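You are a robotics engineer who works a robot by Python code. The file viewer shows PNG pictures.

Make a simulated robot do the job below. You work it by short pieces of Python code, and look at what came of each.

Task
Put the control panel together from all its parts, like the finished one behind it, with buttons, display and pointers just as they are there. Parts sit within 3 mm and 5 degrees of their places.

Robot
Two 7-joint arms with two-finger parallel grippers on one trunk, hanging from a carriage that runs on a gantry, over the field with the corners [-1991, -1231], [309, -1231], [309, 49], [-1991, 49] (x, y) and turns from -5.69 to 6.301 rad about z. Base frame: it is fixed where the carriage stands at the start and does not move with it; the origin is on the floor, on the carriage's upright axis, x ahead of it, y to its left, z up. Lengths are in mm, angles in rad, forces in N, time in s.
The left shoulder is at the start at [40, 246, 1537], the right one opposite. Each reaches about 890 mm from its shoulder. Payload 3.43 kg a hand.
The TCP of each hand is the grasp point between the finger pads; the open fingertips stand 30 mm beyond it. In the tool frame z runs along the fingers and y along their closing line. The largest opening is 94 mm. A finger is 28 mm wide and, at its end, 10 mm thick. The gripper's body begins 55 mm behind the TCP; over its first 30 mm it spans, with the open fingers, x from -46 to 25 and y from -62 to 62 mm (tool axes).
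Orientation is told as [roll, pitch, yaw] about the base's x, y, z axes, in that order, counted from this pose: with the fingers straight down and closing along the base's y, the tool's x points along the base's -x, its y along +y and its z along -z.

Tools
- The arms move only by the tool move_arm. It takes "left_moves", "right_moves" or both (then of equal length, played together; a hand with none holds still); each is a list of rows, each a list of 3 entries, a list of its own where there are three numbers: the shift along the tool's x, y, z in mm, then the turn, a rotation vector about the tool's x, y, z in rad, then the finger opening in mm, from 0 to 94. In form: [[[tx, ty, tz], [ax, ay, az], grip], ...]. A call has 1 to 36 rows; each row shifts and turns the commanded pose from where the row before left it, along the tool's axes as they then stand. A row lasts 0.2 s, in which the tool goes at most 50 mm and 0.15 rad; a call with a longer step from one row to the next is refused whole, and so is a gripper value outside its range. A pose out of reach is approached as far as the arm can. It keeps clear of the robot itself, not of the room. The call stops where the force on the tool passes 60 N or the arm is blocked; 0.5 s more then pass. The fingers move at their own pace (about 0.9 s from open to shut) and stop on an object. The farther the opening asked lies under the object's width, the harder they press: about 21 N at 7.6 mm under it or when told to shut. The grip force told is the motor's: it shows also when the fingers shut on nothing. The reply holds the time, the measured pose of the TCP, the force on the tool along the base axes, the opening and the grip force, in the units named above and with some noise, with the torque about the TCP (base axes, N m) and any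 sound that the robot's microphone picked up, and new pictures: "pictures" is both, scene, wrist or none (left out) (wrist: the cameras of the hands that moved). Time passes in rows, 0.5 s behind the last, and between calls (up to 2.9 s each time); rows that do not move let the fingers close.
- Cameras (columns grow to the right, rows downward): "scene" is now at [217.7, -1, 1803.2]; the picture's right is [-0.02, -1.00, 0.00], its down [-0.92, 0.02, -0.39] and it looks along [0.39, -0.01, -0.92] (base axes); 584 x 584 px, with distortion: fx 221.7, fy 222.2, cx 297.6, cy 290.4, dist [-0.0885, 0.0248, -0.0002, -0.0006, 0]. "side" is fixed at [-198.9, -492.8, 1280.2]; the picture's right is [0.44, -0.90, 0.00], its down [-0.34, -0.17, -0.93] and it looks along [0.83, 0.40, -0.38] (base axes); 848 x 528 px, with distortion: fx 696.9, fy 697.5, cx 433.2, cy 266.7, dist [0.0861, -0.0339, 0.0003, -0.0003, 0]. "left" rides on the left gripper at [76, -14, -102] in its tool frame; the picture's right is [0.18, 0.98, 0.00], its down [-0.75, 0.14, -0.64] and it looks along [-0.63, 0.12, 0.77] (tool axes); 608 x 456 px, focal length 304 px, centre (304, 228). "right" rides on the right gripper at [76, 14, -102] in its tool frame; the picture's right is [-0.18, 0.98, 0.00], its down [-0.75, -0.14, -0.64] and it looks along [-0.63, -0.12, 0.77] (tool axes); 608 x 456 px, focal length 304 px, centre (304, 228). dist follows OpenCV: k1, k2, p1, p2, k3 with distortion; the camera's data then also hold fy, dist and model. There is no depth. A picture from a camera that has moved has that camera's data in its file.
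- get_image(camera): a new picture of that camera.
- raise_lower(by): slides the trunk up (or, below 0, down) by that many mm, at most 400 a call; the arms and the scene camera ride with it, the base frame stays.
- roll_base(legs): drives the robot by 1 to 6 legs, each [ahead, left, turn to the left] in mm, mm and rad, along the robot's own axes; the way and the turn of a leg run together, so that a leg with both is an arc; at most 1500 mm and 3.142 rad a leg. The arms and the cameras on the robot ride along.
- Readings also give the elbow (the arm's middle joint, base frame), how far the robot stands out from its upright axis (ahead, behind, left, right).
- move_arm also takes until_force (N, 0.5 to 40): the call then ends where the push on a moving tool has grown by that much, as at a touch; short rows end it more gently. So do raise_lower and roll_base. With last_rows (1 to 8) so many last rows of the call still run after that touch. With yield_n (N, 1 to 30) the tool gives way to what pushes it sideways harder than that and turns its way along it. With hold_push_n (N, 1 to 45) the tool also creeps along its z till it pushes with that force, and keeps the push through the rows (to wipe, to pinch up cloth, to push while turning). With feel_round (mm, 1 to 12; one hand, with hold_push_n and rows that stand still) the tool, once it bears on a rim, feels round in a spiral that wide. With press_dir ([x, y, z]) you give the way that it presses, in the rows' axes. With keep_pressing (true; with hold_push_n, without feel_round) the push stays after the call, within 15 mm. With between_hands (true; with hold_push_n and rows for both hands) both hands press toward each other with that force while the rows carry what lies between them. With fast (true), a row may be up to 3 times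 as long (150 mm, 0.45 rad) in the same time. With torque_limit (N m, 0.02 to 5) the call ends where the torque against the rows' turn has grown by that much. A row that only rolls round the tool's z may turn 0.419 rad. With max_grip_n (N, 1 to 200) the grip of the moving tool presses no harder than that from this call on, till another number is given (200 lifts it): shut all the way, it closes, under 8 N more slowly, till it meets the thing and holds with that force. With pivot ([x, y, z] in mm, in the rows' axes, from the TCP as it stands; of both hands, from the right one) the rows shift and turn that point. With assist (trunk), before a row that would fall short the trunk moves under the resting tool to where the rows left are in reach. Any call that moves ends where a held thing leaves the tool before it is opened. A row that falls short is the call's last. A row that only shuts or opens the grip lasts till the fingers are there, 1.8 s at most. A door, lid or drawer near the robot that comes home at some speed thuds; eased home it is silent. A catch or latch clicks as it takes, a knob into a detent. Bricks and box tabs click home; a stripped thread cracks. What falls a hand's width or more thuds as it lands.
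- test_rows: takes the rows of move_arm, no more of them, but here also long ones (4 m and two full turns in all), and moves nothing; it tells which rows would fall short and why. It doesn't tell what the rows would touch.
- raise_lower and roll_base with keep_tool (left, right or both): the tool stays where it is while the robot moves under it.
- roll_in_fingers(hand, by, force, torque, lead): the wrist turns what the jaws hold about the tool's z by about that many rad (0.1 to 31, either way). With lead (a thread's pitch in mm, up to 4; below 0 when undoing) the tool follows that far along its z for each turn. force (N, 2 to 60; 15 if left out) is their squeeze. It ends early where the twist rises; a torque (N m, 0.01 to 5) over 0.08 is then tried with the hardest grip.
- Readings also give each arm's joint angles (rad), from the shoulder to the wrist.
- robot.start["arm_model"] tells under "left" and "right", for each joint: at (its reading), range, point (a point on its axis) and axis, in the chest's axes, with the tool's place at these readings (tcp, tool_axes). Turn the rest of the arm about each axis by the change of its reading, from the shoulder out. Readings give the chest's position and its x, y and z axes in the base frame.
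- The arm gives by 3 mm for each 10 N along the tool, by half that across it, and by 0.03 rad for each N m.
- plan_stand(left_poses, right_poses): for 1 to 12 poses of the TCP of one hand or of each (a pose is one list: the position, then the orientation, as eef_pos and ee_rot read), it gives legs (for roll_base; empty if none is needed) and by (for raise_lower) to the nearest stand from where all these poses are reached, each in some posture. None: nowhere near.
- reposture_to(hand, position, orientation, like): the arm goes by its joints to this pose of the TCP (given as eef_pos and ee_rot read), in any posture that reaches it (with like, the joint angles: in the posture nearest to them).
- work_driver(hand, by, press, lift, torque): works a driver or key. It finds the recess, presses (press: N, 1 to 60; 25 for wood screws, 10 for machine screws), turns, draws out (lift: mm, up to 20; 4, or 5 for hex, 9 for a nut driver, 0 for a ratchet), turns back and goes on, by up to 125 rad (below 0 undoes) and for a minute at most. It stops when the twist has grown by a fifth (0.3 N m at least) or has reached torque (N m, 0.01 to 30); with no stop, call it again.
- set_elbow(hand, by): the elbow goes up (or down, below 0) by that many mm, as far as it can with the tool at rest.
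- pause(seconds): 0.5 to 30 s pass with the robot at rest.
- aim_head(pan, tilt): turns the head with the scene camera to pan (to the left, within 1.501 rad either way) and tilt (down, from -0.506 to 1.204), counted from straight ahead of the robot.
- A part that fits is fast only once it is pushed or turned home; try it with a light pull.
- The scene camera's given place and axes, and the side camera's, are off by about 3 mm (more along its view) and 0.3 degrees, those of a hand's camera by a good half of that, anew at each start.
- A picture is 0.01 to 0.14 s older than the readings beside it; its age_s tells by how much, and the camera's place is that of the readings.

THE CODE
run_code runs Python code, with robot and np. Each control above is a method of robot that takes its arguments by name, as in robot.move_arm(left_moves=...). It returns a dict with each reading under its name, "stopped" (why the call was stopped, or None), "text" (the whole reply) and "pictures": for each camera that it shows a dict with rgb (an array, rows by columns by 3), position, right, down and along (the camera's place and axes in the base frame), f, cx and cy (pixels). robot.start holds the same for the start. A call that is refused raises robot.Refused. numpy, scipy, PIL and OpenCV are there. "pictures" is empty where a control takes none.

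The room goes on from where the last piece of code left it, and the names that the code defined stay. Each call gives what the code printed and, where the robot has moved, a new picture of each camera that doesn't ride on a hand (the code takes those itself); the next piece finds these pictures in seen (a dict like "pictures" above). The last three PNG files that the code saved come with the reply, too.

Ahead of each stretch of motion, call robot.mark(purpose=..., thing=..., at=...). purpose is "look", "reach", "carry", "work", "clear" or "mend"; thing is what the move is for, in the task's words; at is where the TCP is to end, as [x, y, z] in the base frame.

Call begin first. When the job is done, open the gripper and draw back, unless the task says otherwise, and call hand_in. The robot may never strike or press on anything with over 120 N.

Request:
begin()

```text
The code runs in /workdir/runs/start0.
time: 0.0
left_eef_pos: [595.7, 192.1, 1104.1]
left_ee_rot: [0.001, 0.001, 0.0]
left_ft_force: [0.1, -0.3, -0.6]
left_moment: [0.05, 0.01, 0.02]
left_opening: 94.1
left_grasp_force: 0.0
left_joint angles: [0.524, -0.049, -0.082, 1.229, -0.009, -1.754, 0.103]
left_elbow: [238.0, 229.4, 1259.4]
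right_eef_pos: [606.0, -279.9, 1069.4]
right_ee_rot: [0.001, 0.0, 0.001]
right_ft_force: [0.3, -0.8, 0.2]
right_moment: [-0.02, 0.01, 0.0]
right_opening: 94.2
right_grasp_force: 0.0
right_joint angles: [0.548, 0.031, 0.049, 1.098, 0.019, -1.646, -0.077]
right_elbow: [243.7, -256.2, 1264.0]
trunk travel left (down, up): [-690.0, 91.0]
robot x, y, heading: [-2.1, 3.2, 0.002]
stands out: [651.0, 94.0, 306.0, 343.0]
chest position: [-1.5, 0.1, 1536.4]
chest axes: [[1.0, 0.0, 0.0], [0.0, 1.0, 0.0], [0.0, 0.0, 1.0]]
head pan, tilt: [-0.017, 1.176]
at 0 s; pictures: scene, side
```

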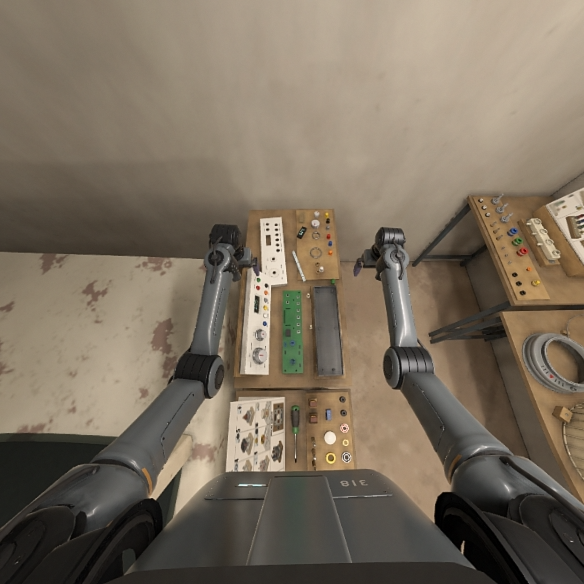

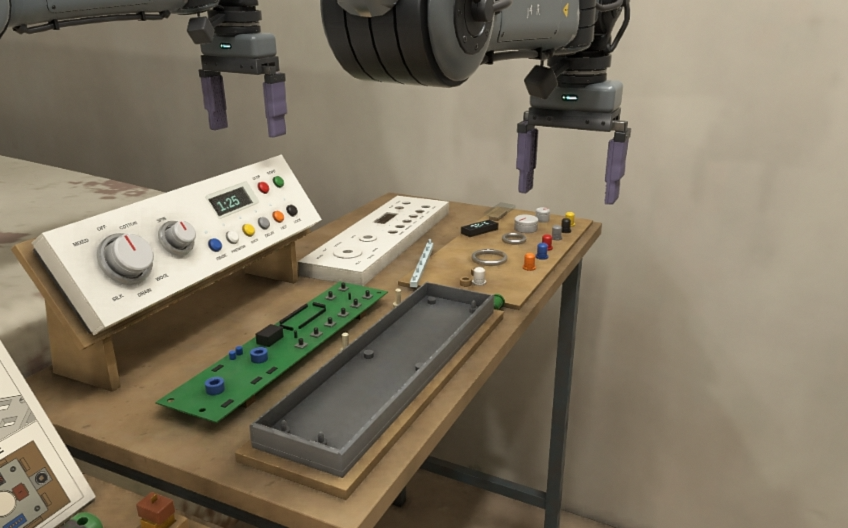

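```python
import numpy as np, cv2, os, json
from PIL import Image
print(robot.start.keys())
print({k:v for k,v in robot.start.items() if k not in ('pictures','text')})
pics={}
for c in ['scene','side','left','right']:
    r=robot.get_image(camera=c)
    print(r.keys())
    p=r['pictures'][c]
    pics[c]=p
    print(c,{k:v for k,v in p.items() if k!='rgb'}, p['rgb'].shape)
def save(name,rgb,box=None,s=1):
    if box is not None:
        rgb=rgb[box[1]:box[3],box[0]:box[2]]
    if s!=1:
        rgb=cv2.resize(np.ascontiguousarray(rgb),None,fx=s,fy=s,interpolation=cv2.INTER_CUBIC)
    Image.fromarray(rgb).save(name)
save('scene_z.png',pics['scene']['rgb'],(215,195,375,480),5)
save('left0.png',pics['left']['rgb'],None,2)
save('right0.png',pics['right']['rgb'],None,2)
```

```text
dict_keys(['stopped', 'text', 'time', 'left_eef_pos', 'left_ee_rot', 'left_ft_force', 'left_moment', 'left_opening', 'left_grasp_force', 'left_joint angles', 'left_elbow', 'right_eef_pos', 'right_ee_rot', 'right_ft_force', 'right_moment', 'right_opening', 'right_grasp_force', 'right_joint angles', 'right_elbow', 'trunk travel left (down, up)', 'robot x, y, heading', 'stands out', 'chest position', 'chest axes', 'head pan, tilt', 'pictures', 'arm_model'])
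{'stopped': None, 'time': 0.0, 'left_eef_pos': [595.7, 192.1, 1104.1], 'left_ee_rot': [0.001, 0.001, 0.0], 'left_ft_force': [0.1, -0.3, -0.6], 'left_moment': [0.05, 0.01, 0.02], 'left_opening': 94.1, 'left_grasp_force': 0.0, 'left_joint angles': [0.524, -0.049, -0.082, 1.229, -0.009, -1.754, 0.103], 'left_elbow': [238.0, 229.4, 1259.4], 'right_eef_pos': [606.0, -279.9, 1069.4], 'right_ee_rot': [0.001, 0.0, 0.001], 'right_ft_force': [0.3, -0.8, 0.2], 'right_moment': [-0.02, 0.01, 0.0], 'right_opening': 94.2, 'right_grasp_force': 0.0, 'right_joint angles': [0.548, 0.031, 0.049, 1.098, 0.019, -1.646, -0.077], 'right_elbow': [243.7, -256.2, 1264.0], 'trunk travel left (down, up)': [-690.0, 91.0], 'robot x, y, heading': [-2.1, 3.2, 0.002], 'stands out': [651.0, 94.0, 306.0, 343.0], 'chest position': [-1.5, 0.1, 1536.4], 'chest axes': [[1.0, 0.0, 0.0], [0.0, 1.0, 0.0], [0.0, 0.0, 1.0]], 'head pan, tilt': [-0.017, 1.176], 'arm_model': {'left': {'at': [0.52342, -0.04904, -0.08186, 1.22889, -0.00838, -1.75423, 0.10367], 'range': [[-1.15192, 2.96706], [-0.40143, 2.56563], [-2.56563, 2.56563], [0.03491, 2.51327], [-1.46608, 1.46608], [-2.00713, 2.00713], [-3.00197, 3.00197]], 'point': [[40.0, 173.2, 0.0], [40.0, 246.2, 0.0], [90.7, 241.2, -87.9], [236.1, 227.0, -277.4], [518.8, 200.0, -256.5], [595.2, 192.1, -242.3], [595.2, 192.1, -297.3]], 'axis': [[0.0, -1.0, 0.0], [0.8662, 0.0, 0.4998], [-0.4992, 0.0491, 0.8651], [-0.0952, -0.9955, 0.0015], [-0.1814, 0.0188, 0.9832], [-0.1034, -0.9946, 0.0], [0.0, 0.0, 1.0]], 'slides': [False, False, False, False, False, False, False], 'tcp': [595.2, 192.1, -432.3], 'tool_axes': [[-1.0, -0.0001, 0.0], [-0.0001, 1.0, 0.0], [0.0, 0.0, -1.0]]}, 'right': {'at': [0.54768, 0.03089, 0.04887, 1.09799, 0.01972, -1.64654, -0.07749], 'range': [[-1.15192,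 2.96706], [-0.40143, 2.56563], [-2.56563, 2.56563], [0.03491, 2.51327], [-1.46608, 1.46608], [-2.00713, 2.00713], [-3.00197, 3.00197]], 'point': [[40.0, -173.2, 0.0], [40.0, -246.2, 0.0], [92.9, -249.3, -86.7], [243.0, -258.2, -272.8], [527.1, -274.6, -282.5], [604.8, -280.7, -276.6], [604.8, -280.6, -331.6]], 'axis': [[0.0, -1.0, 0.0], [-0.8537, 0.0, -0.5208], [0.5205, -0.0309, -0.8533], [-0.0578, -0.9983, 0.0009], [0.0755, -0.0052, -0.9971], [-0.0773, -0.997, -0.0006], [0.0, 0.0006, -1.0]], 'slides': [False, False, False, False, False, False, False], 'tcp': [604.8, -280.5, -466.6], 'tool_axes': [[-1.0, -0.0001, 0.0], [-0.0001, 1.0, 0.0006], [0.0, 0.0006, -1.0]]}}}
dict_keys(['stopped', 'text', 'taken', 'pictures'])
scene {'position': array([ 2.1770e+02, -1.0000e+00,  1.8032e+03]), 'right': array([-0.0181, -0.9998,  0.    ]), 'down': array([-0.9227,  0.0167, -0.3851]), 'along': array([ 0.385 , -0.007 , -0.9229]), 'f': 221.7, 'cx': 297.6, 'cy': 290.4, 'fy': 222.2, 'dist': array([-0.0885,  0.0248, -0.0002, -0.0006,  0.    ]), 'model': 'radial', 'age_s': 0.072} (584, 584, 3)
dict_keys(['stopped', 'text', 'taken', 'pictures'])
side {'position': array([-198.9, -492.8, 1280.2]), 'right': array([ 0.4371, -0.8994,  0.    ]), 'down': array([-0.3418, -0.1661, -0.925 ]), 'along': array([ 0.8319,  0.4043, -0.38  ]), 'f': 696.9, 'cx': 433.2, 'cy': 266.7, 'fy': 697.5, 'dist': array([ 0.0861, -0.0339,  0.0003, -0.0003,  0.    ]), 'model': 'radial', 'age_s': 0.081} (528, 848, 3)
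dict_keys(['stopped', 'text', 'taken', 'pictures'])
left {'position': array([ 519.2,  176. , 1206.9]), 'right': array([-1.852e-01,  9.827e-01,  4.000e-04]), 'down': array([0.7529, 0.1416, 0.6428]), 'along': array([ 0.6316,  0.1193, -0.766 ]), 'f': 303.9, 'cx': 304.0, 'cy': 228.0, 'age_s': 0.1} (456, 608, 3)
dict_keys(['stopped', 'text', 'taken', 'pictures'])
right {'position': array([ 529.3, -265.4, 1172.8]), 'right': array([1.845e-01, 9.828e-01, 7.000e-04]), 'down': array([ 0.7537, -0.142 ,  0.6417]), 'along': array([ 0.6308, -0.1178, -0.7669]), 'f': 303.9, 'cx': 304.0, 'cy': 228.0, 'age_s': 0.095} (456, 608, 3)
at 0 s; pictures: scene_z.png, left0.png, right0.png
```

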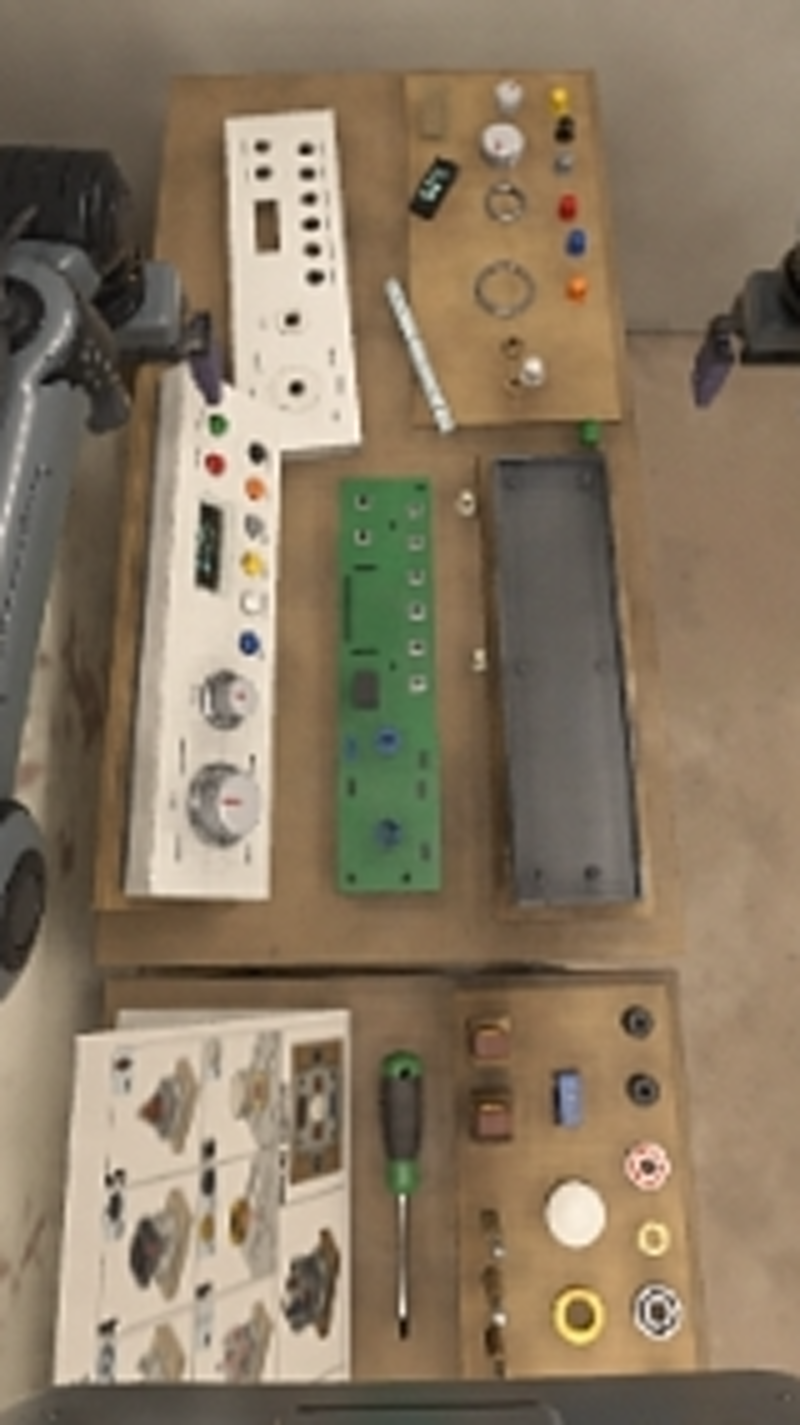

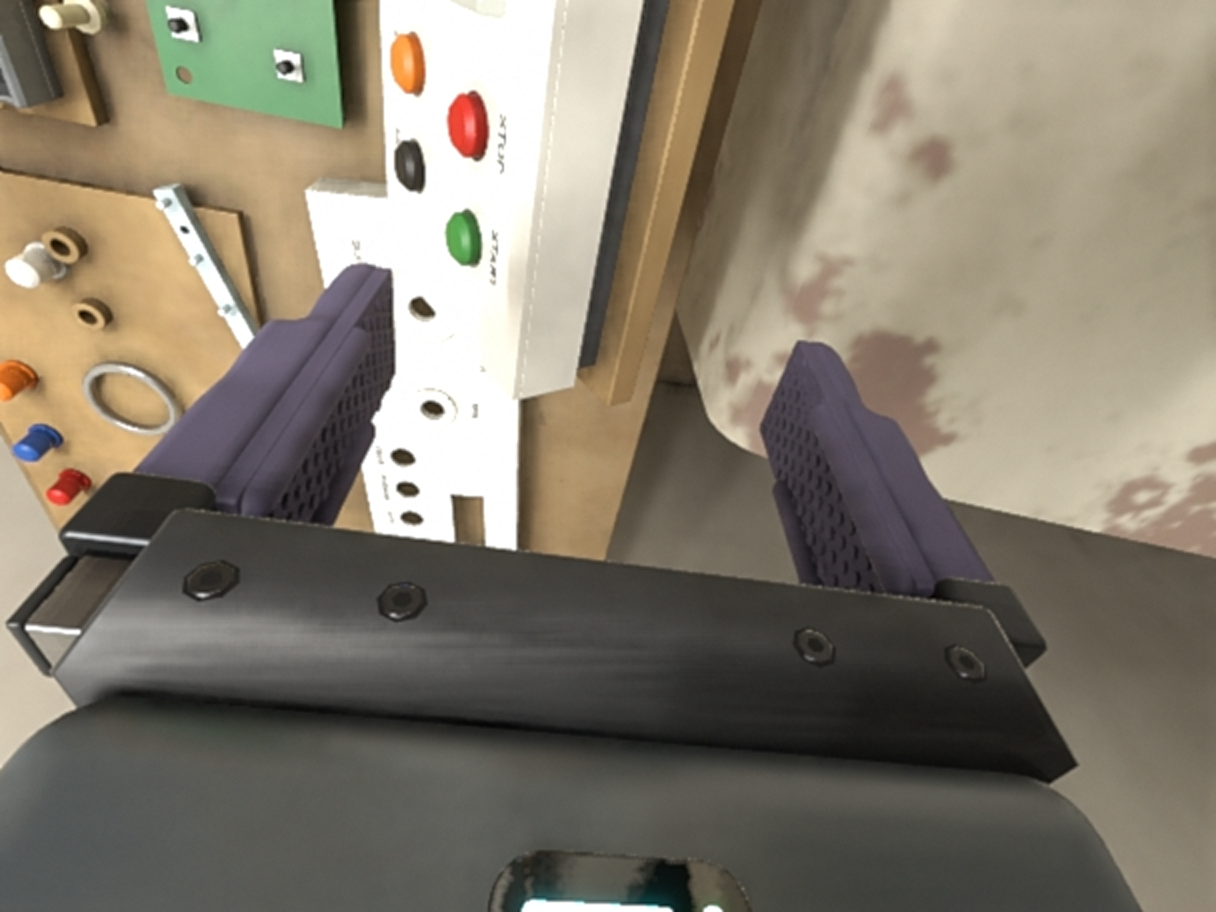

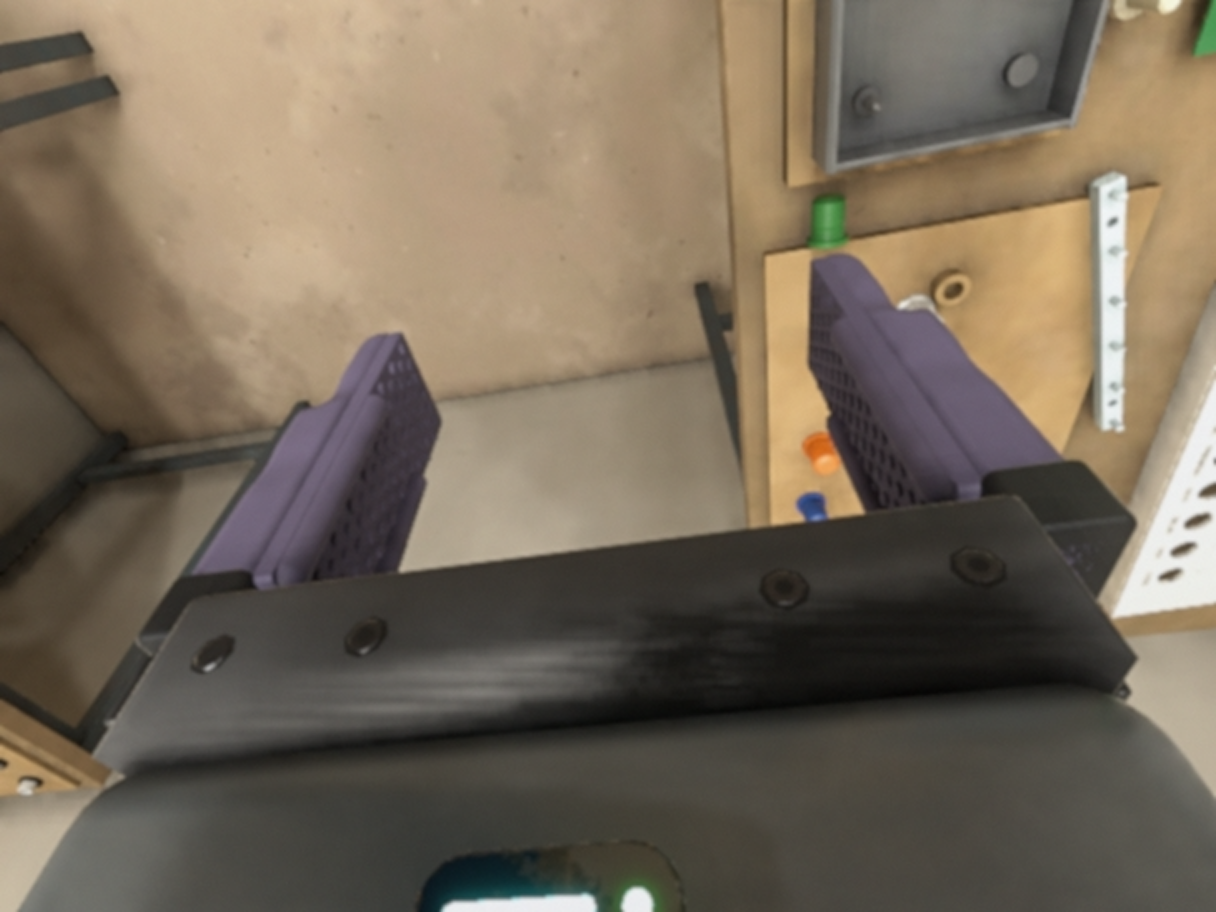

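```python
def avg(cam,n=8):
    acc=[];p=None
    for i in range(n):
        p=robot.get_image(camera=cam)['pictures'][cam]
        acc.append(p['rgb'].astype(np.float32))
    q=dict(p); q['rgb']=np.clip(np.mean(acc,0)+0.5,0,255).astype(np.uint8)
    return q
for c in ['scene','side','left','right']:
    pics[c]=avg(c,8)
P0={k:v for k,v in pics.items()}
S=pics['side']['rgb']
save('s1.png',S,(380,180,620,330),6)
save('s2.png',S,(10,140,340,400),4)
save('s3.png',S,(140,260,520,510),4)
```

```text
at 0 s; pictures: s1.png, s2.png, s3.png
```

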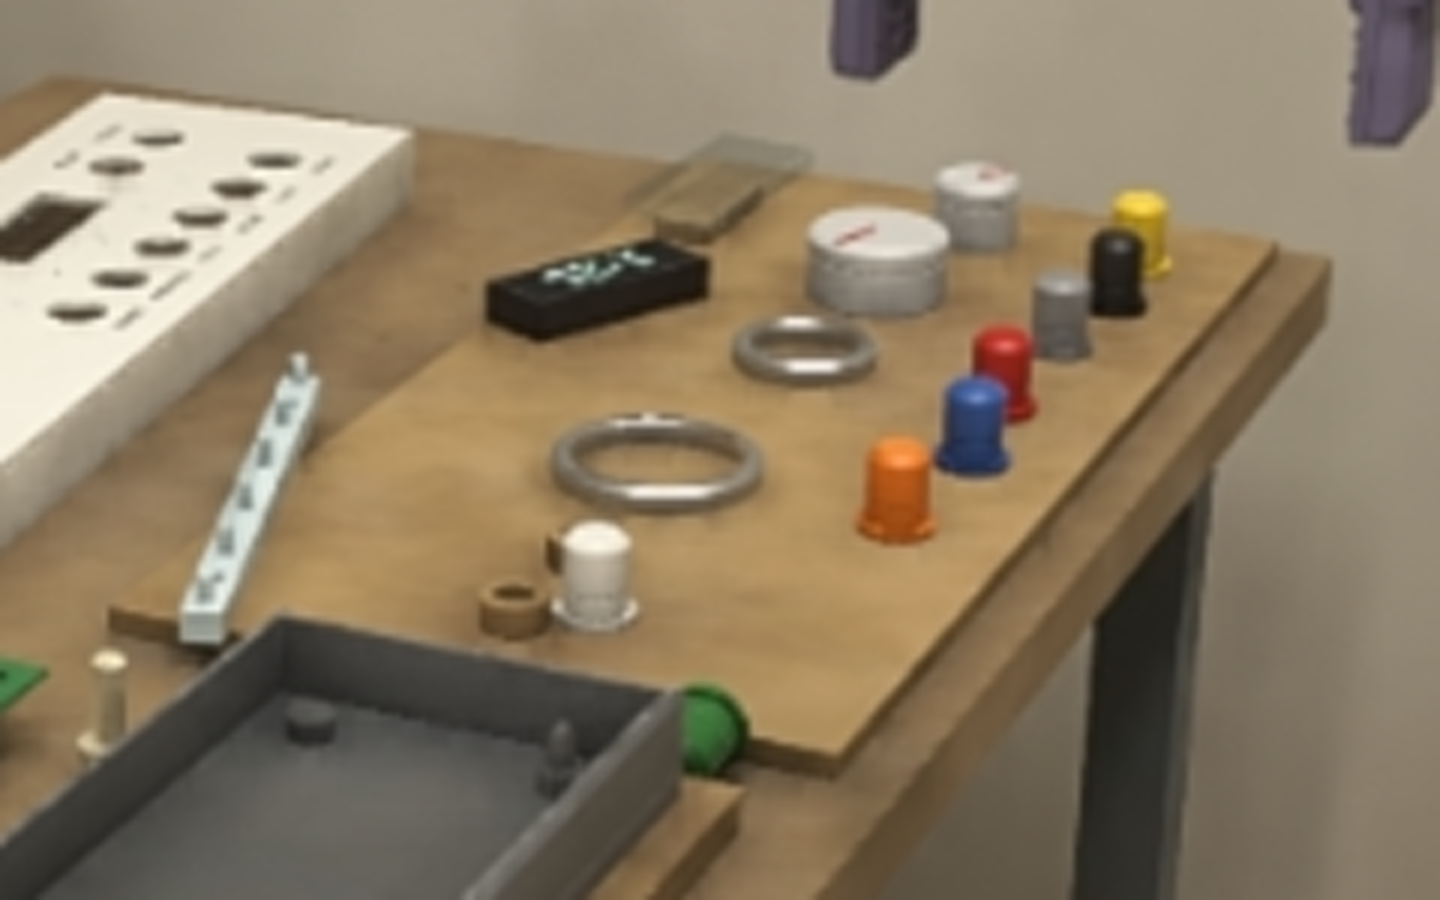

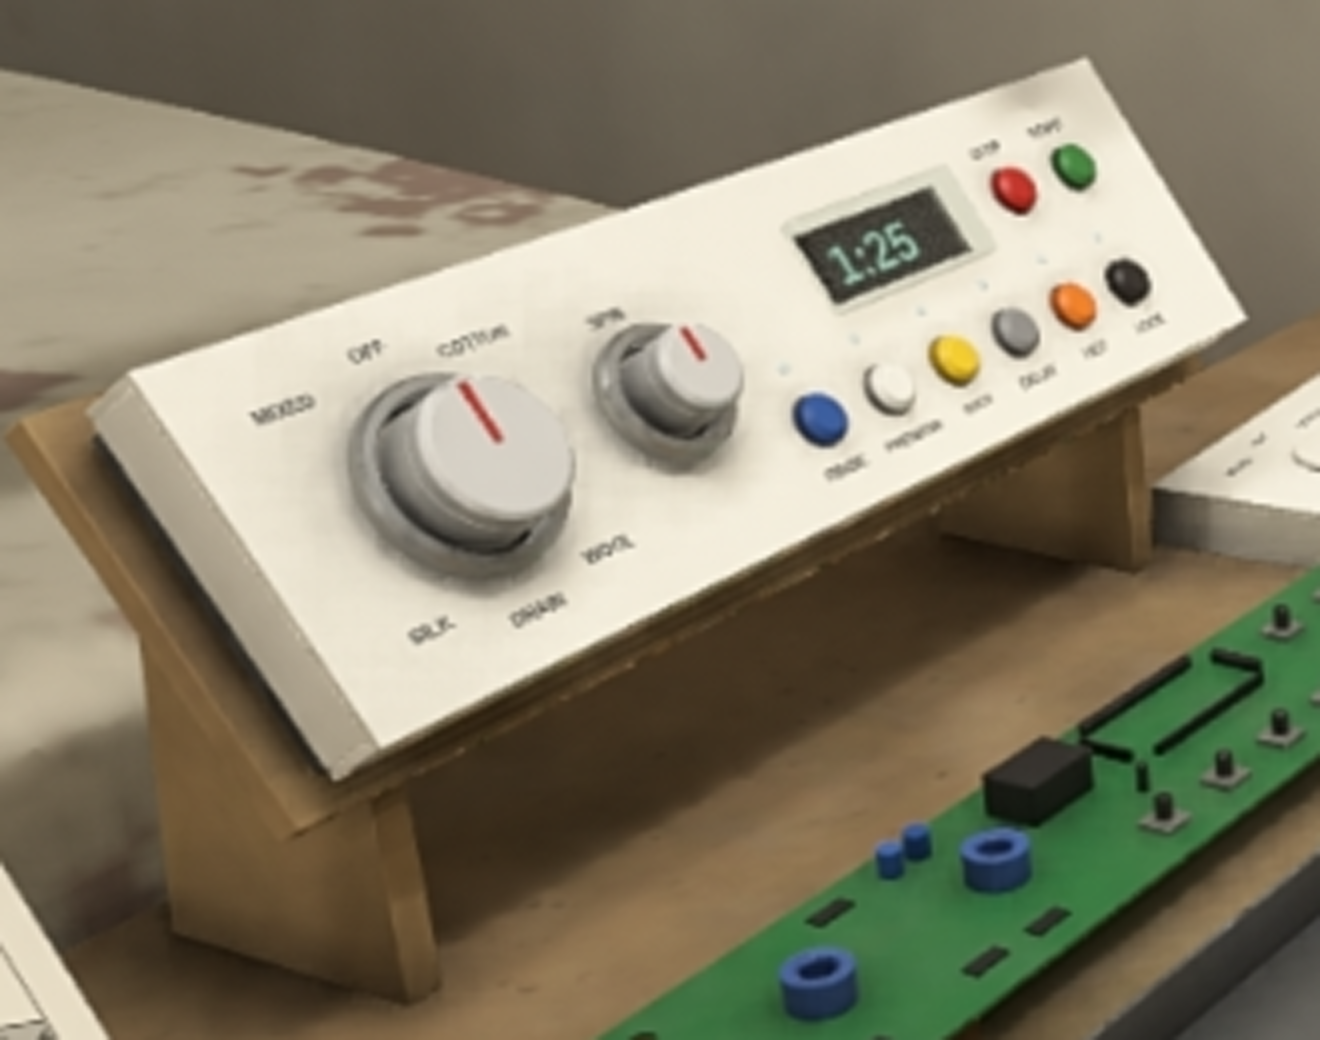

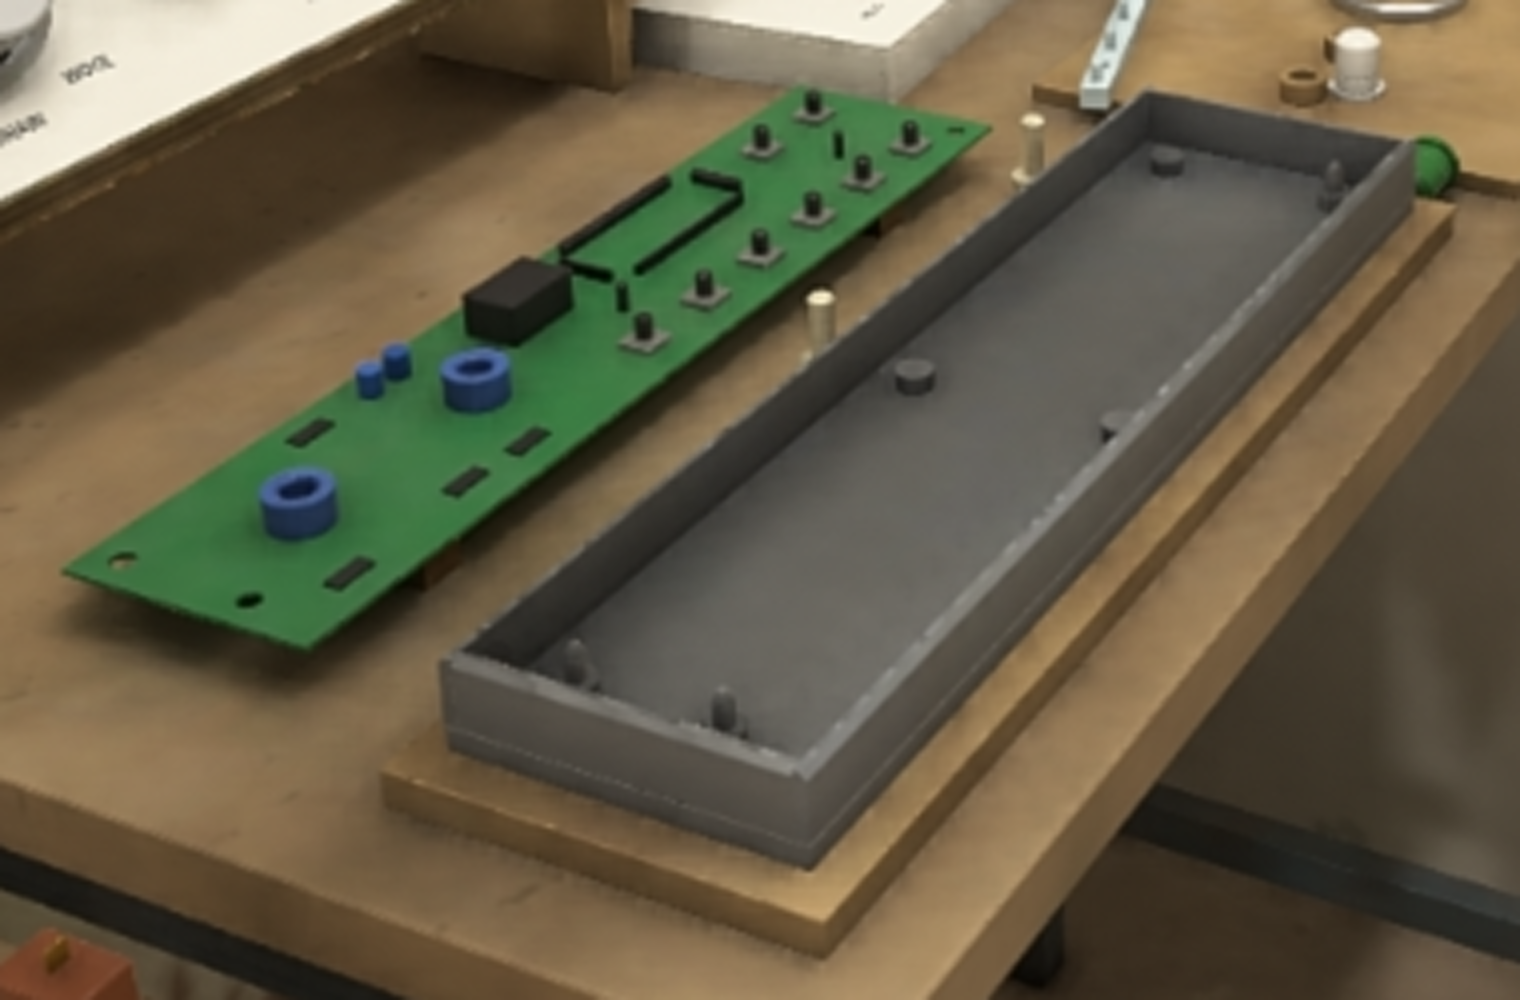

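```python
from scipy.spatial.transform import Rotation as Rot
from scipy.optimize import least_squares
np.set_printoptions(precision=2,suppress=True,linewidth=160)
def camR(p):
    R=np.array([p['right'],p['down'],p['along']],float)
    u,s,vt=np.linalg.svd(R); return u@vt
def camK(p):
    return np.array([[p['f'],0,p['cx']],[0,p.get('fy',p['f']),p['cy']],[0,0,1.]])
def camD(p):
    d=p.get('dist',None)
    return np.zeros(5) if d is None else np.array(d,float)
def proj(p,X):
    X=np.asarray(X,float); sh=X.shape[:-1]; X=X.reshape(-1,3)
    c=(X-np.array(p['position']))@camR(p).T
    x=c[:,0]/c[:,2]; y=c[:,1]/c[:,2]
    k1,k2,p1,p2,k3=camD(p); r2=x*x+y*y
    g=1+k1*r2+k2*r2**2+k3*r2**3
    xd=x*g+2*p1*x*y+p2*(r2+2*x*x); yd=y*g+p1*(r2+2*y*y)+2*p2*x*y
    K=camK(p)
    return np.stack([K[0,0]*xd+K[0,2],K[1,1]*yd+K[1,2]],-1).reshape(sh+(2,))
def ray(p,uv):
    uv=np.asarray(uv,float).reshape(-1,1,2)
    n=cv2.undistortPointsIter(uv,camK(p),camD(p),None,None,(cv2.TERM_CRITERIA_COUNT|cv2.TERM_CRITERIA_EPS,50,1e-10)).reshape(-1,2)
    d=np.c_[n,np.ones(len(n))]@camR(p)
    d/=np.linalg.norm(d,axis=1,keepdims=True)
    return d[0] if len(d)==1 else d
def onz(p,uv,z):
    d=ray(p,uv); o=np.array(p['position'],float)
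    t=(z-o[2])/d[...,2]
    return o+d*t[...,None] if d.ndim>1 else o+d*t
def tri(obs):
    A=np.zeros((3,3));b=np.zeros(3)
    for p,uv in obs:
        d=ray(p,uv);M=np.eye(3)-np.outer(d,d);A+=M;b+=M@np.array(p['position'],float)
    X=np.linalg.solve(A,b)
    r=least_squares(lambda X:np.concatenate([proj(p,X)-np.array(uv) for p,uv in obs]),X)
    return r.x,r.fun
def zp(box,s,u,v):  # zoomed pixel -> original pixel
    return (box[0]+(u+0.5)/s-0.5, box[1]+(v+0.5)/s-0.5)
sc=lambda u,v:(P0['scene'],zp((215,195),5,u,v))
s1=lambda u,v:(P0['side'],zp((380,180),6,u,v))
s2=lambda u,v:(P0['side'],zp((10,140),4,u,v))
s3=lambda u,v:(P0['side'],zp((140,260),4,u,v))
L0=lambda u,v:(P0['left'],zp((0,0),2,u,v))
R0=lambda u,v:(P0['right'],zp((0,0),2,u,v))
for n,o in dict(
 house_nl=[sc(515,903),s3(441,660)],
 house_nr=[sc(643,900),s3(805,778)],
 house_fl=[sc(494,459),s3(1147,92),R0(1075,124)],
 house_fr=[sc(605,457),s3(1414,142),R0(828,171)],
 pcb_nl=[sc(337,891),s3(62,572)],
 pcb_nr=[sc(441,890),s3(308,650)],
 pcb_fr=[sc(432,476),s3(992,127),L0(168,94),R0(1195,55)],
 pcb_fl=[sc(341,478),s3(800,88),L0(343,127)],
 tray_nr=[sc(621,420),s1(836,755),R0(765,254)],
 tray_nl=[sc(414,424),s1(108,607),R0(1160,185),L0(240,212)],
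 tray_fr=[sc(594,70),s1(1277,241)],
 tab_fr=[sc(606,70),s1(1332,260)],
 tab_fl=[sc(172,73),s1(55,76)],
 fas_fl=[sc(225,119),s1(106,94)],
 fas_fr=[sc(332,110),s1(412,131)],
 fas_nr=[sc(361,441),s3(888,46),L0(305,190)],
 white=[sc(533,368),s1(597,535),L0(22,270)],
 orange=[sc(578,285),s1(899,448)],
 ).items():
    X,e=tri(o); print(n,X,e)
```

```text
house_nl [240.66 -80.74 877.73] [ 0.06 -0.07 -0.02  0.  ]
house_nr [ 241.48 -184.43  876.24] [ 0.45 -0.43 -0.14  0.04]
house_fl [623.57 -78.87 879.24] [-0.33 -0.4  -2.05 -1.33 -1.24 -0.16]
house_fr [ 623.9  -182.53  878.58] [ 0.07 -0.38 -1.54 -0.34 -0.91  0.18]
pcb_nl [254.25  60.44 855.33] [ 0.28 -0.32 -0.1   0.02]
pcb_nr [253.83 -24.28 855.61] [ 0.36 -0.39 -0.13  0.02]
pcb_fr [611.25 -24.75 862.55] [ 0.21  0.32 -0.03 -3.05  1.52 -2.81 -0.83  1.28]
pcb_fl [613.14  56.54 858.87] [ 0.78  0.14  1.76 -1.1   1.2  -0.91]
tray_nr [ 671.46 -205.51  847.03] [-0.25  0.52 -0.95 -0.15 -0.69  0.33]
tray_nl [671.27  -8.77 850.01] [ 0.1   0.13  0.23 -1.1  -0.27  0.5   0.66 -1.17]
tray_fr [1099.51 -207.09  848.35] [-1.81  1.19  0.67 -0.33]
tab_fr [1106.51 -223.54  842.04] [-1.56  1.02  0.57 -0.29]
tab_fl [1120.61  259.29  838.59] [-0.28  0.23  0.14 -0.05]
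fas_fl [1031.34  188.54  864.45] [-0.01  0.01  0.01 -0.  ]
fas_fr [1039.73   74.87  864.07] [-0.26  0.2   0.12 -0.05]
fas_nr [645.4   37.13 867.85] [ 0.9   0.29  1.66 -1.29  1.18 -0.97]
white [ 719.1  -125.55  872.91] [ 0.66 -0.24  0.48 -0.76  0.46 -0.6 ]
orange [ 811.63 -173.98  871.16] [ 0.22 -0.16 -0.08  0.04]
at 0 s; pictures: none, as the robot has not moved
```

```python
import time
def ortho(p,x0,x1,y0,y1,z,res=0.5,grid=None):
    # picture: right = +x, up = +y
    xs=np.arange(x0,x1,res)+res/2; ys=np.arange(y1,y0,-res)-res/2
    XX,YY=np.meshgrid(xs,ys)
    uv=proj(p,np.stack([XX,YY,np.full_like(XX,z)],-1)).astype(np.float32)
    im=cv2.remap(p['rgb'],uv[...,0],uv[...,1],cv2.INTER_CUBIC)
    if grid:
        im=im.copy()
        for x in np.arange(np.ceil(x0/grid)*grid,x1,grid):
            u=int(round((x-x0)/res-0.5)); cv2.line(im,(u,0),(u,8),(255,0,255),1); cv2.putText(im,str(int(x)),(u+2,20),0,0.4,(255,0,255),1)
            for y in np.arange(np.ceil(y0/grid)*grid,y1,grid):
                v=int(round((y1-y)/res-0.5)); cv2.drawMarker(im,(u,v),(255,0,255),cv2.MARKER_CROSS,5,1)
        for y in np.arange(np.ceil(y0/grid)*grid,y1,grid):
            v=int(round((y1-y)/res-0.5)); cv2.line(im,(0,v),(8,v),(255,0,255),1); cv2.putText(im,str(int(y)),(10,v+4),0,0.4,(255,0,255),1)
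    return im
save('o1.png',ortho(P0['scene'],200,1150,-250,280,860,0.6,50))
save('o2.png',ortho(P0['side'],200,1150,-250,280,860,0.6,50))
save('l1.png',P0['left']['rgb'],(0,0,300,290),4)
```

```text
at 0 s; pictures: o1.png, o2.png, l1.png
```

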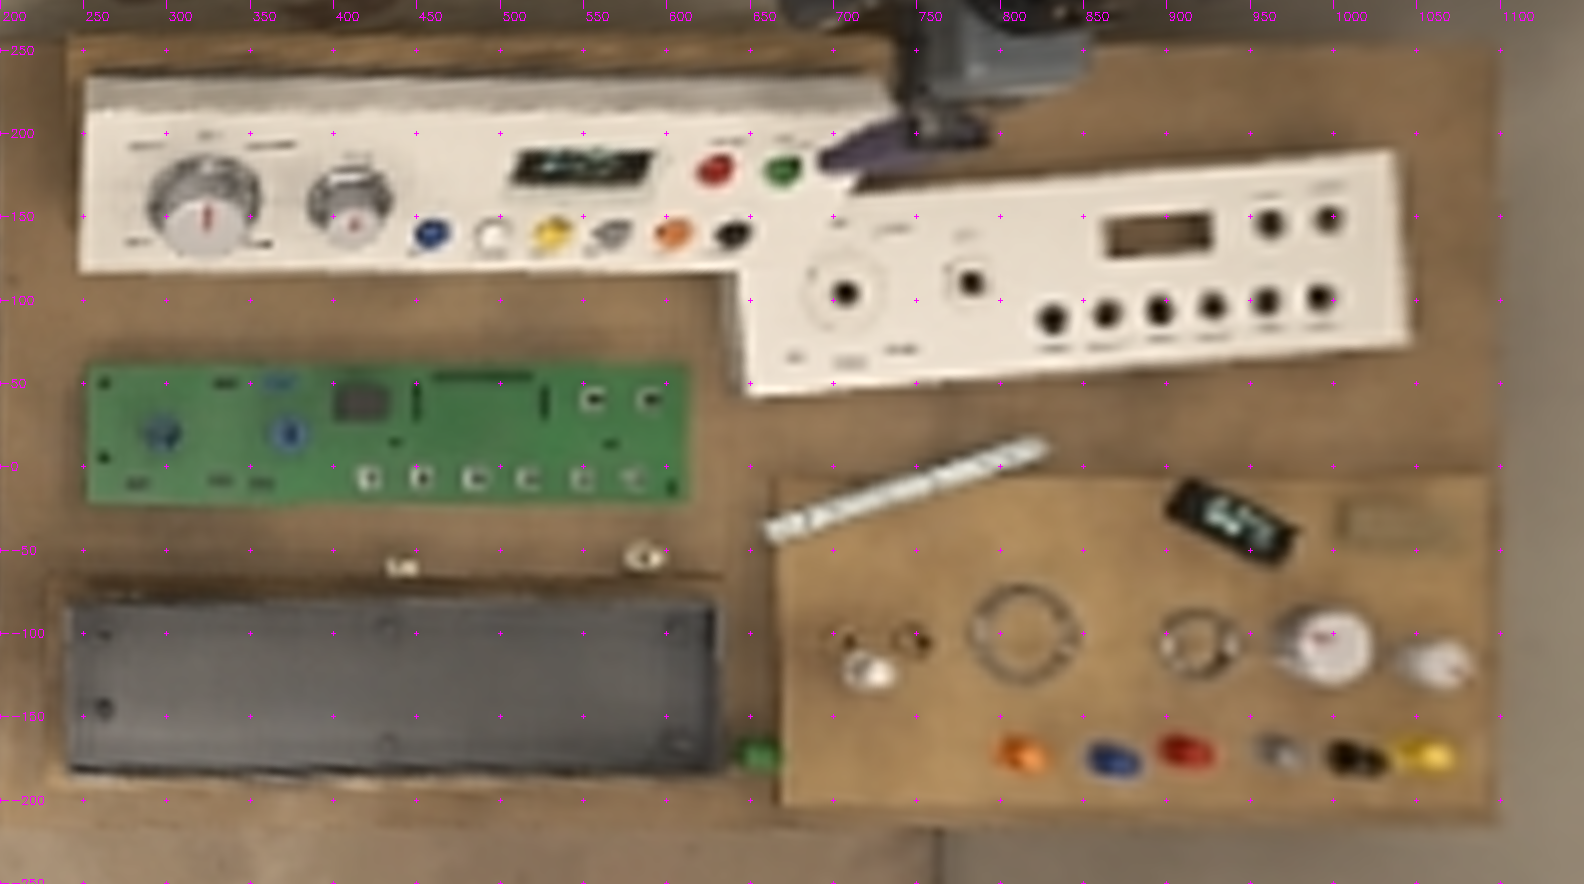

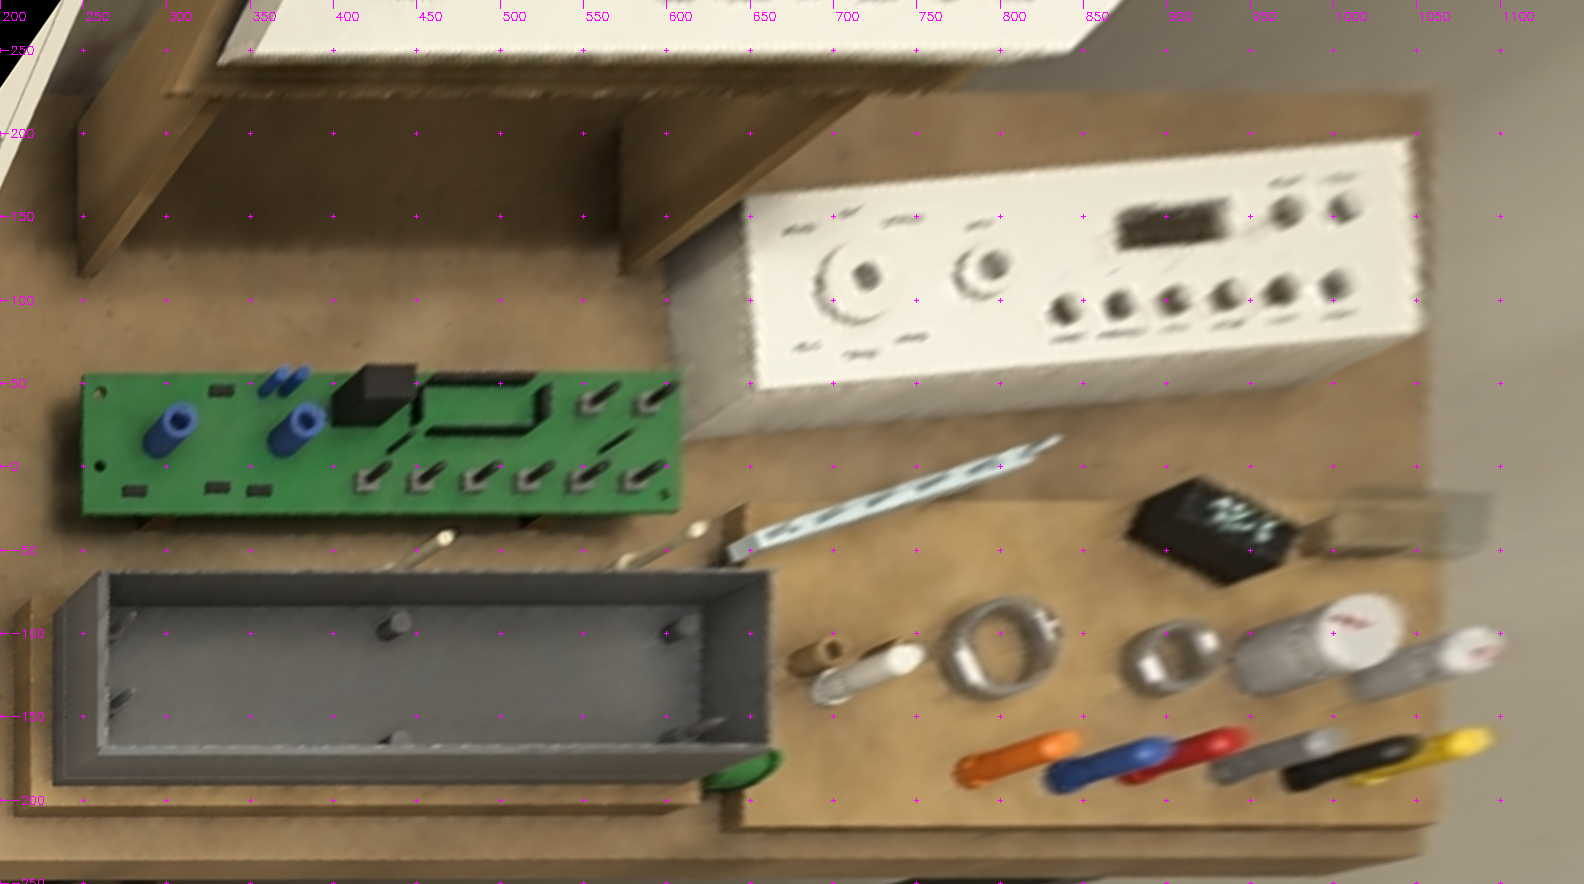

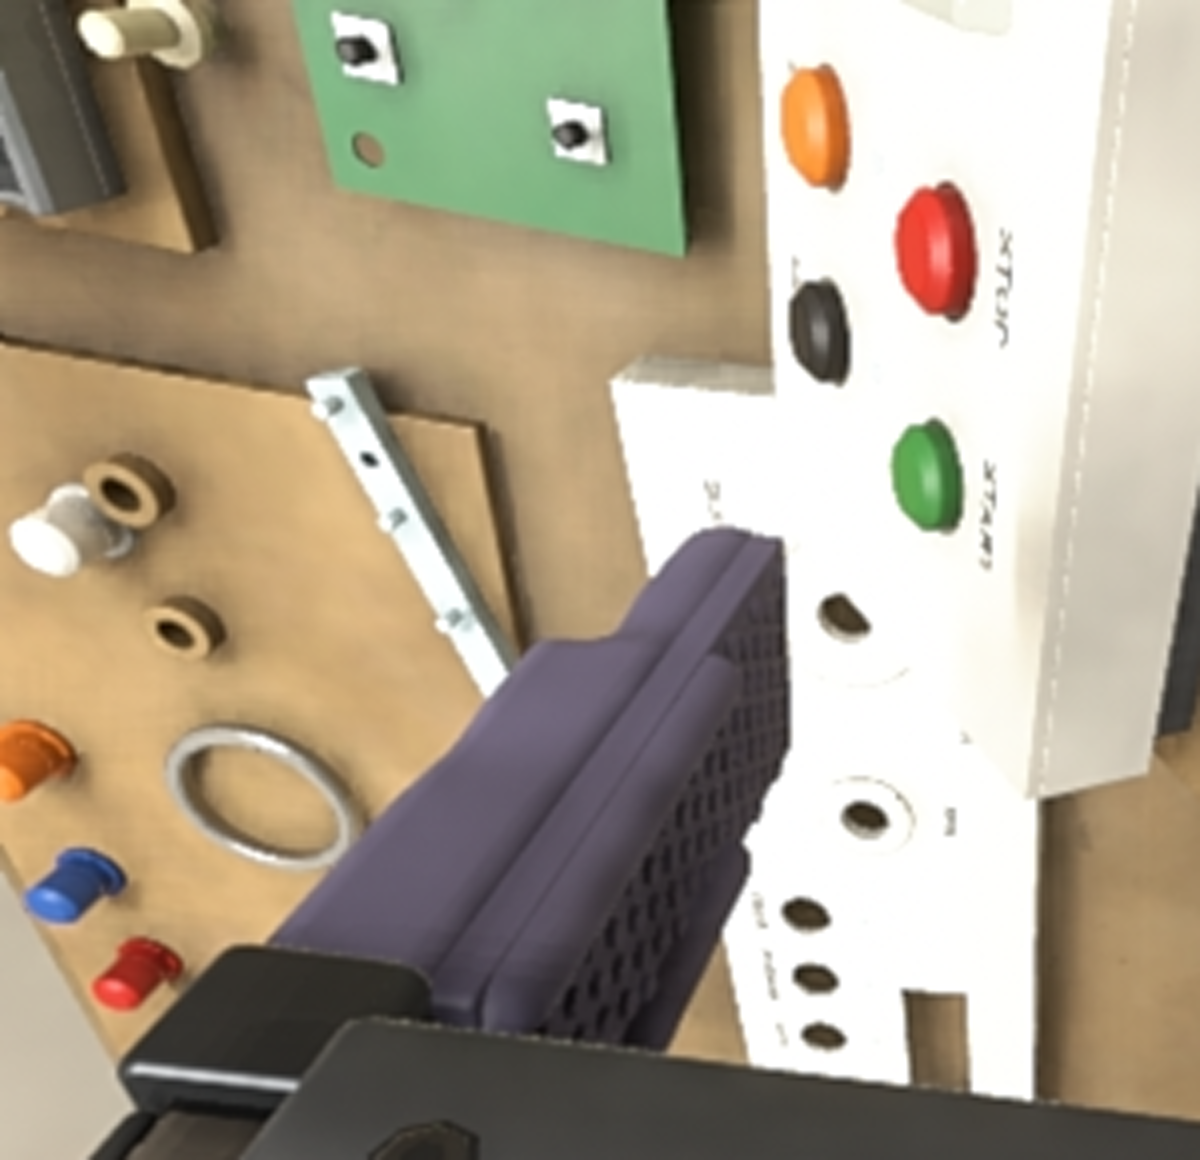

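```python
AM=robot.start['arm_model']
R_DOWN=np.array([[-1,0,0],[0,1,0],[0,0,-1.]])  # columns = tool axes
def rpy2R(r): return Rot.from_euler('xyz',r).as_matrix()@R_DOWN
def R2rpy(R): return Rot.from_matrix(R@R_DOWN.T).as_euler('xyz')
def fk(hand,q,pts=False):
    m=AM[hand]; R=np.eye(3); t=np.zeros(3); out=[]
    for i in range(7):
        a=np.array(m['axis'][i]);a/=np.linalg.norm(a); p=np.array(m['point'][i])
        out.append(R@p+t)
        Ri=Rot.from_rotvec(a*(q[i]-m['at'][i])).as_matrix()
        t=R@(p-Ri@p)+t; R=R@Ri
    P=R@np.array(m['tcp'])+t; T=R@np.array(m['tool_axes']).T
    return (P,T,out) if pts else (P,T)
def ik(hand,P,T,stand,q0=None,w=0.02):
    x,y,h,z=stand; Rz=Rot.from_euler('z',h).as_matrix()
    Pc=Rz.T@(np.array(P,float)-[x,y,z]); Tc=Rz.T@T
    m=AM[hand]; lo,hi=np.array(m['range']).T; mid=np.array(m['at'])
    if q0 is None: q0=mid
    def f(q):
        p,t=fk(hand,q)
        return np.r_[(p-Pc),200*Rot.from_matrix(t.T@Tc).as_rotvec(),w*(q-mid)*[1,3,3,1,3,1,0]]
    r=least_squares(f,np.clip(q0,lo+0.06,hi-0.06),bounds=(lo+0.05,hi-0.05))
    p,t,o=fk(hand,r.x,True)
    return r.x,np.linalg.norm(r.fun[:6]),Rz@o[3]+[x,y,z]
tg=dict(h1=(297,-130,900),h2=(590,-150,890),pcb=(417,38,890),green=(650,-175,875),fas=(783,111,895),lens=(1040,-35,890),sk=(1055,-117,885),ye=(1040,-172,885),yeh=(1040,-172,980),h1h=(297,-130,1000))
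for stand in [(309,-350,1.2,1330),(309,-300,1.0,1330),(309,-350,1.5,1330),(309,-250,0.9,1360),(309,-300,1.3,1380)]:
    print(stand)
    for n,P in tg.items():
        q,e,el=ik('right',P,rpy2R([0,0,stand[2]]),stand)
        print('  ',n,round(e,1),q,el.round())
for poses in ([list(P)+[0,0,1.2] for P in tg.values()],[list(P)+[0,0,0] for P in tg.values()]):
    try: print(robot.plan_stand(right_poses=poses)['text'])
    except Exception as e: print(e)
```

```text
(309, -350, 1.2, 1330)
   h1 0.0 [-0.12 -0.06 -0.97  1.95 -0.37 -1.95  1.31] [ 503. -407.  993.]
   h2 0.0 [-0.39  0.05 -0.17  2.26 -0.08 -1.87  0.25] [ 527. -499. 1005.]
   pcb 0.0 [ 0.16 -0.17 -0.59  1.64 -0.17 -1.86  0.78] [ 512. -303. 1007.]
   green 0.0 [-0.43 -0.    0.02  2.24  0.02 -1.81 -0.04] [ 512. -505. 1008.]
   fas 0.0 [ 0.54  0.03  0.04  1.2   0.02 -1.74 -0.06] [ 635. -219. 1055.]
   lens 0.0 [ 0.65  0.35  0.42  0.89  0.09 -1.61 -0.63] [ 750. -251. 1097.]
   sk 0.0 [ 0.48  0.36  0.57  1.09  0.13 -1.68 -0.79] [ 740. -294. 1067.]
   ye 0.0 [ 0.34  0.32  0.66  1.29  0.17 -1.75 -0.89] [ 715. -327. 1040.]
   yeh 7.1 [ 0.39  0.34  0.69  1.47  0.   -1.96 -0.76] [ 727. -320. 1050.]
   h1h 45.7 [-0.02  0.03 -1.13  2.19  0.   -1.96  1.13] [ 540. -388.  990.]
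(309, -300, 1.0, 1330)
   h1 0.0 [-0.17 -0.02 -1.1   1.98 -0.44 -1.95  1.51] [ 485. -417.  994.]
   h2 0.0 [-0.39  0.07 -0.28  2.26 -0.13 -1.87  0.41] [ 497. -492. 1005.]
   pcb 0.0 [ 0.1  -0.19 -0.75  1.66 -0.22 -1.87  0.98] [ 498. -306. 1005.]
   green 0.0 [-0.41  0.03 -0.08  2.23 -0.03 -1.82  0.12] [ 486. -493. 1007.]
   fas 0.0 [ 0.55 -0.06 -0.1   1.18 -0.02 -1.73  0.14] [ 626. -215. 1058.]
   lens 0.0 [ 0.74  0.25  0.27  0.8   0.06 -1.58 -0.42] [ 747. -246. 1110.]
   sk 0.0 [ 0.58  0.29  0.4   1.01  0.09 -1.65 -0.58] [ 736. -289. 1077.]
   ye 0.0 [ 0.43  0.27  0.48  1.23  0.13 -1.73 -0.67] [ 711. -321. 1048.]
   yeh 2.3 [ 0.48  0.29  0.5   1.41  0.   -1.96 -0.58] [ 725. -315. 1059.]
   h1h 45.9 [-0.02  0.07 -1.3   2.23  0.   -1.96  1.3 ] [ 534. -395.  990.]
(309, -350, 1.5, 1330)
   h1 0.0 [-0.2   0.03 -0.82  2.09 -0.35 -1.95  1.14] [ 542. -374.  993.]
   h2 0.0 [-0.65 -0.03  0.06  2.41  0.06 -1.76 -0.13] [ 535. -506. 1041.]
   pcb 0.0 [ 0.01 -0.05 -0.38  1.88 -0.13 -1.9   0.51] [ 532. -294.  992.]
   green 0.0 [-0.64 -0.18  0.29  2.38  0.22 -1.72 -0.55] [ 493. -500. 1044.]
   fas 0.0 [ 0.29  0.14  0.35  1.52  0.11 -1.84 -0.48] [ 624. -208. 1019.]
   lens 0.0 [ 0.34  0.44  0.83  1.17  0.2  -1.72 -1.11] [ 732. -222. 1057.]
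   sk 0.0 [ 0.21  0.42  0.99  1.28  0.25 -1.75 -1.29] [ 725. -259. 1042.]
   ye 0.0 [ 0.11  0.35  1.08  1.43  0.29 -1.8  -1.39] [ 703. -289. 1025.]
   yeh 17.0 [ 0.16  0.37  1.16  1.63  0.   -1.96 -1.19] [ 710. -278. 1030.]
   h1h 45.3 [-0.1   0.15 -0.98  2.34  0.   -1.96  0.99] [ 582. -346.  991.]
(309, -250, 0.9, 1360)
   h1 0.0 [-0.2   0.09 -1.19  1.99 -0.52 -1.87  1.69] [ 495. -416. 1024.]
   h2 0.0 [-0.47  0.12 -0.29  2.24 -0.15 -1.75  0.46] [ 473. -491. 1046.]
   pcb 0.0 [ 0.02 -0.12 -0.84  1.7  -0.26 -1.81  1.1 ] [ 495. -310. 1027.]
   green 0.0 [-0.48  0.04 -0.09  2.19 -0.03 -1.71  0.13] [ 455. -480. 1046.]
   fas 0.0 [ 0.47 -0.08 -0.16  1.21 -0.03 -1.69  0.2 ] [ 613. -209. 1074.]
   lens 0.0 [ 0.73  0.21  0.23  0.75  0.04 -1.5  -0.36] [ 740. -230. 1136.]
   sk 0.0 [ 0.58  0.26  0.36  0.94  0.07 -1.57 -0.51] [ 729. -272. 1105.]
   ye 0.0 [ 0.44  0.24  0.45  1.16  0.1  -1.65 -0.61] [ 702. -302. 1077.]
   yeh 0.0 [ 0.46  0.28  0.42  1.36  0.12 -1.9  -0.61] [ 714. -304. 1084.]
   h1h 30.9 [-0.02  0.15 -1.43  2.25  0.   -1.96  1.43] [ 542. -387. 1020.]
(309, -300, 1.3, 1380)
   h1 0.0 [-0.18  0.11 -1.01  1.97 -0.42 -1.8   1.42] [ 555. -372. 1043.]
   h2 0.0 [-0.66  0.04 -0.06  2.28 -0.02 -1.62  0.1 ] [ 521. -506. 1092.]
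   pcb 0.0 [-0.02 -0.03 -0.57  1.76 -0.18 -1.77  0.75] [ 536. -301. 1041.]
   green 0.0 [-0.65 -0.14  0.18  2.24  0.11 -1.58 -0.34] [ 470. -488. 1093.]
   fas 0.0 [ 0.3   0.06  0.18  1.41  0.05 -1.71 -0.25] [ 618. -211. 1066.]
   lens 0.0 [ 0.42  0.36  0.66  1.03  0.12 -1.58 -0.86] [ 729. -219. 1107.]
   sk 0.0 [ 0.31  0.35  0.82  1.15  0.16 -1.61 -1.04] [ 721. -255. 1091.]
   ye 0.0 [ 0.2   0.29  0.91  1.31  0.21 -1.66 -1.15] [ 696. -282. 1073.]
   yeh 0.0 [ 0.18  0.36  0.87  1.52  0.25 -1.92 -1.15] [ 712. -292. 1079.]
   h1h 20.9 [-0.06  0.16 -1.19  2.22  0.   -1.96  1.19] [ 578. -344. 1041.]
legs: [[308.9, 0.0, 0.0], [0.0, 0.0, 1.047]]
by: -100.0
legs: [[308.9, -75.0, 0.0], [0.0, 0.0, 1.047]]
by: -100.0
at 0 s; pictures: scene, side
```

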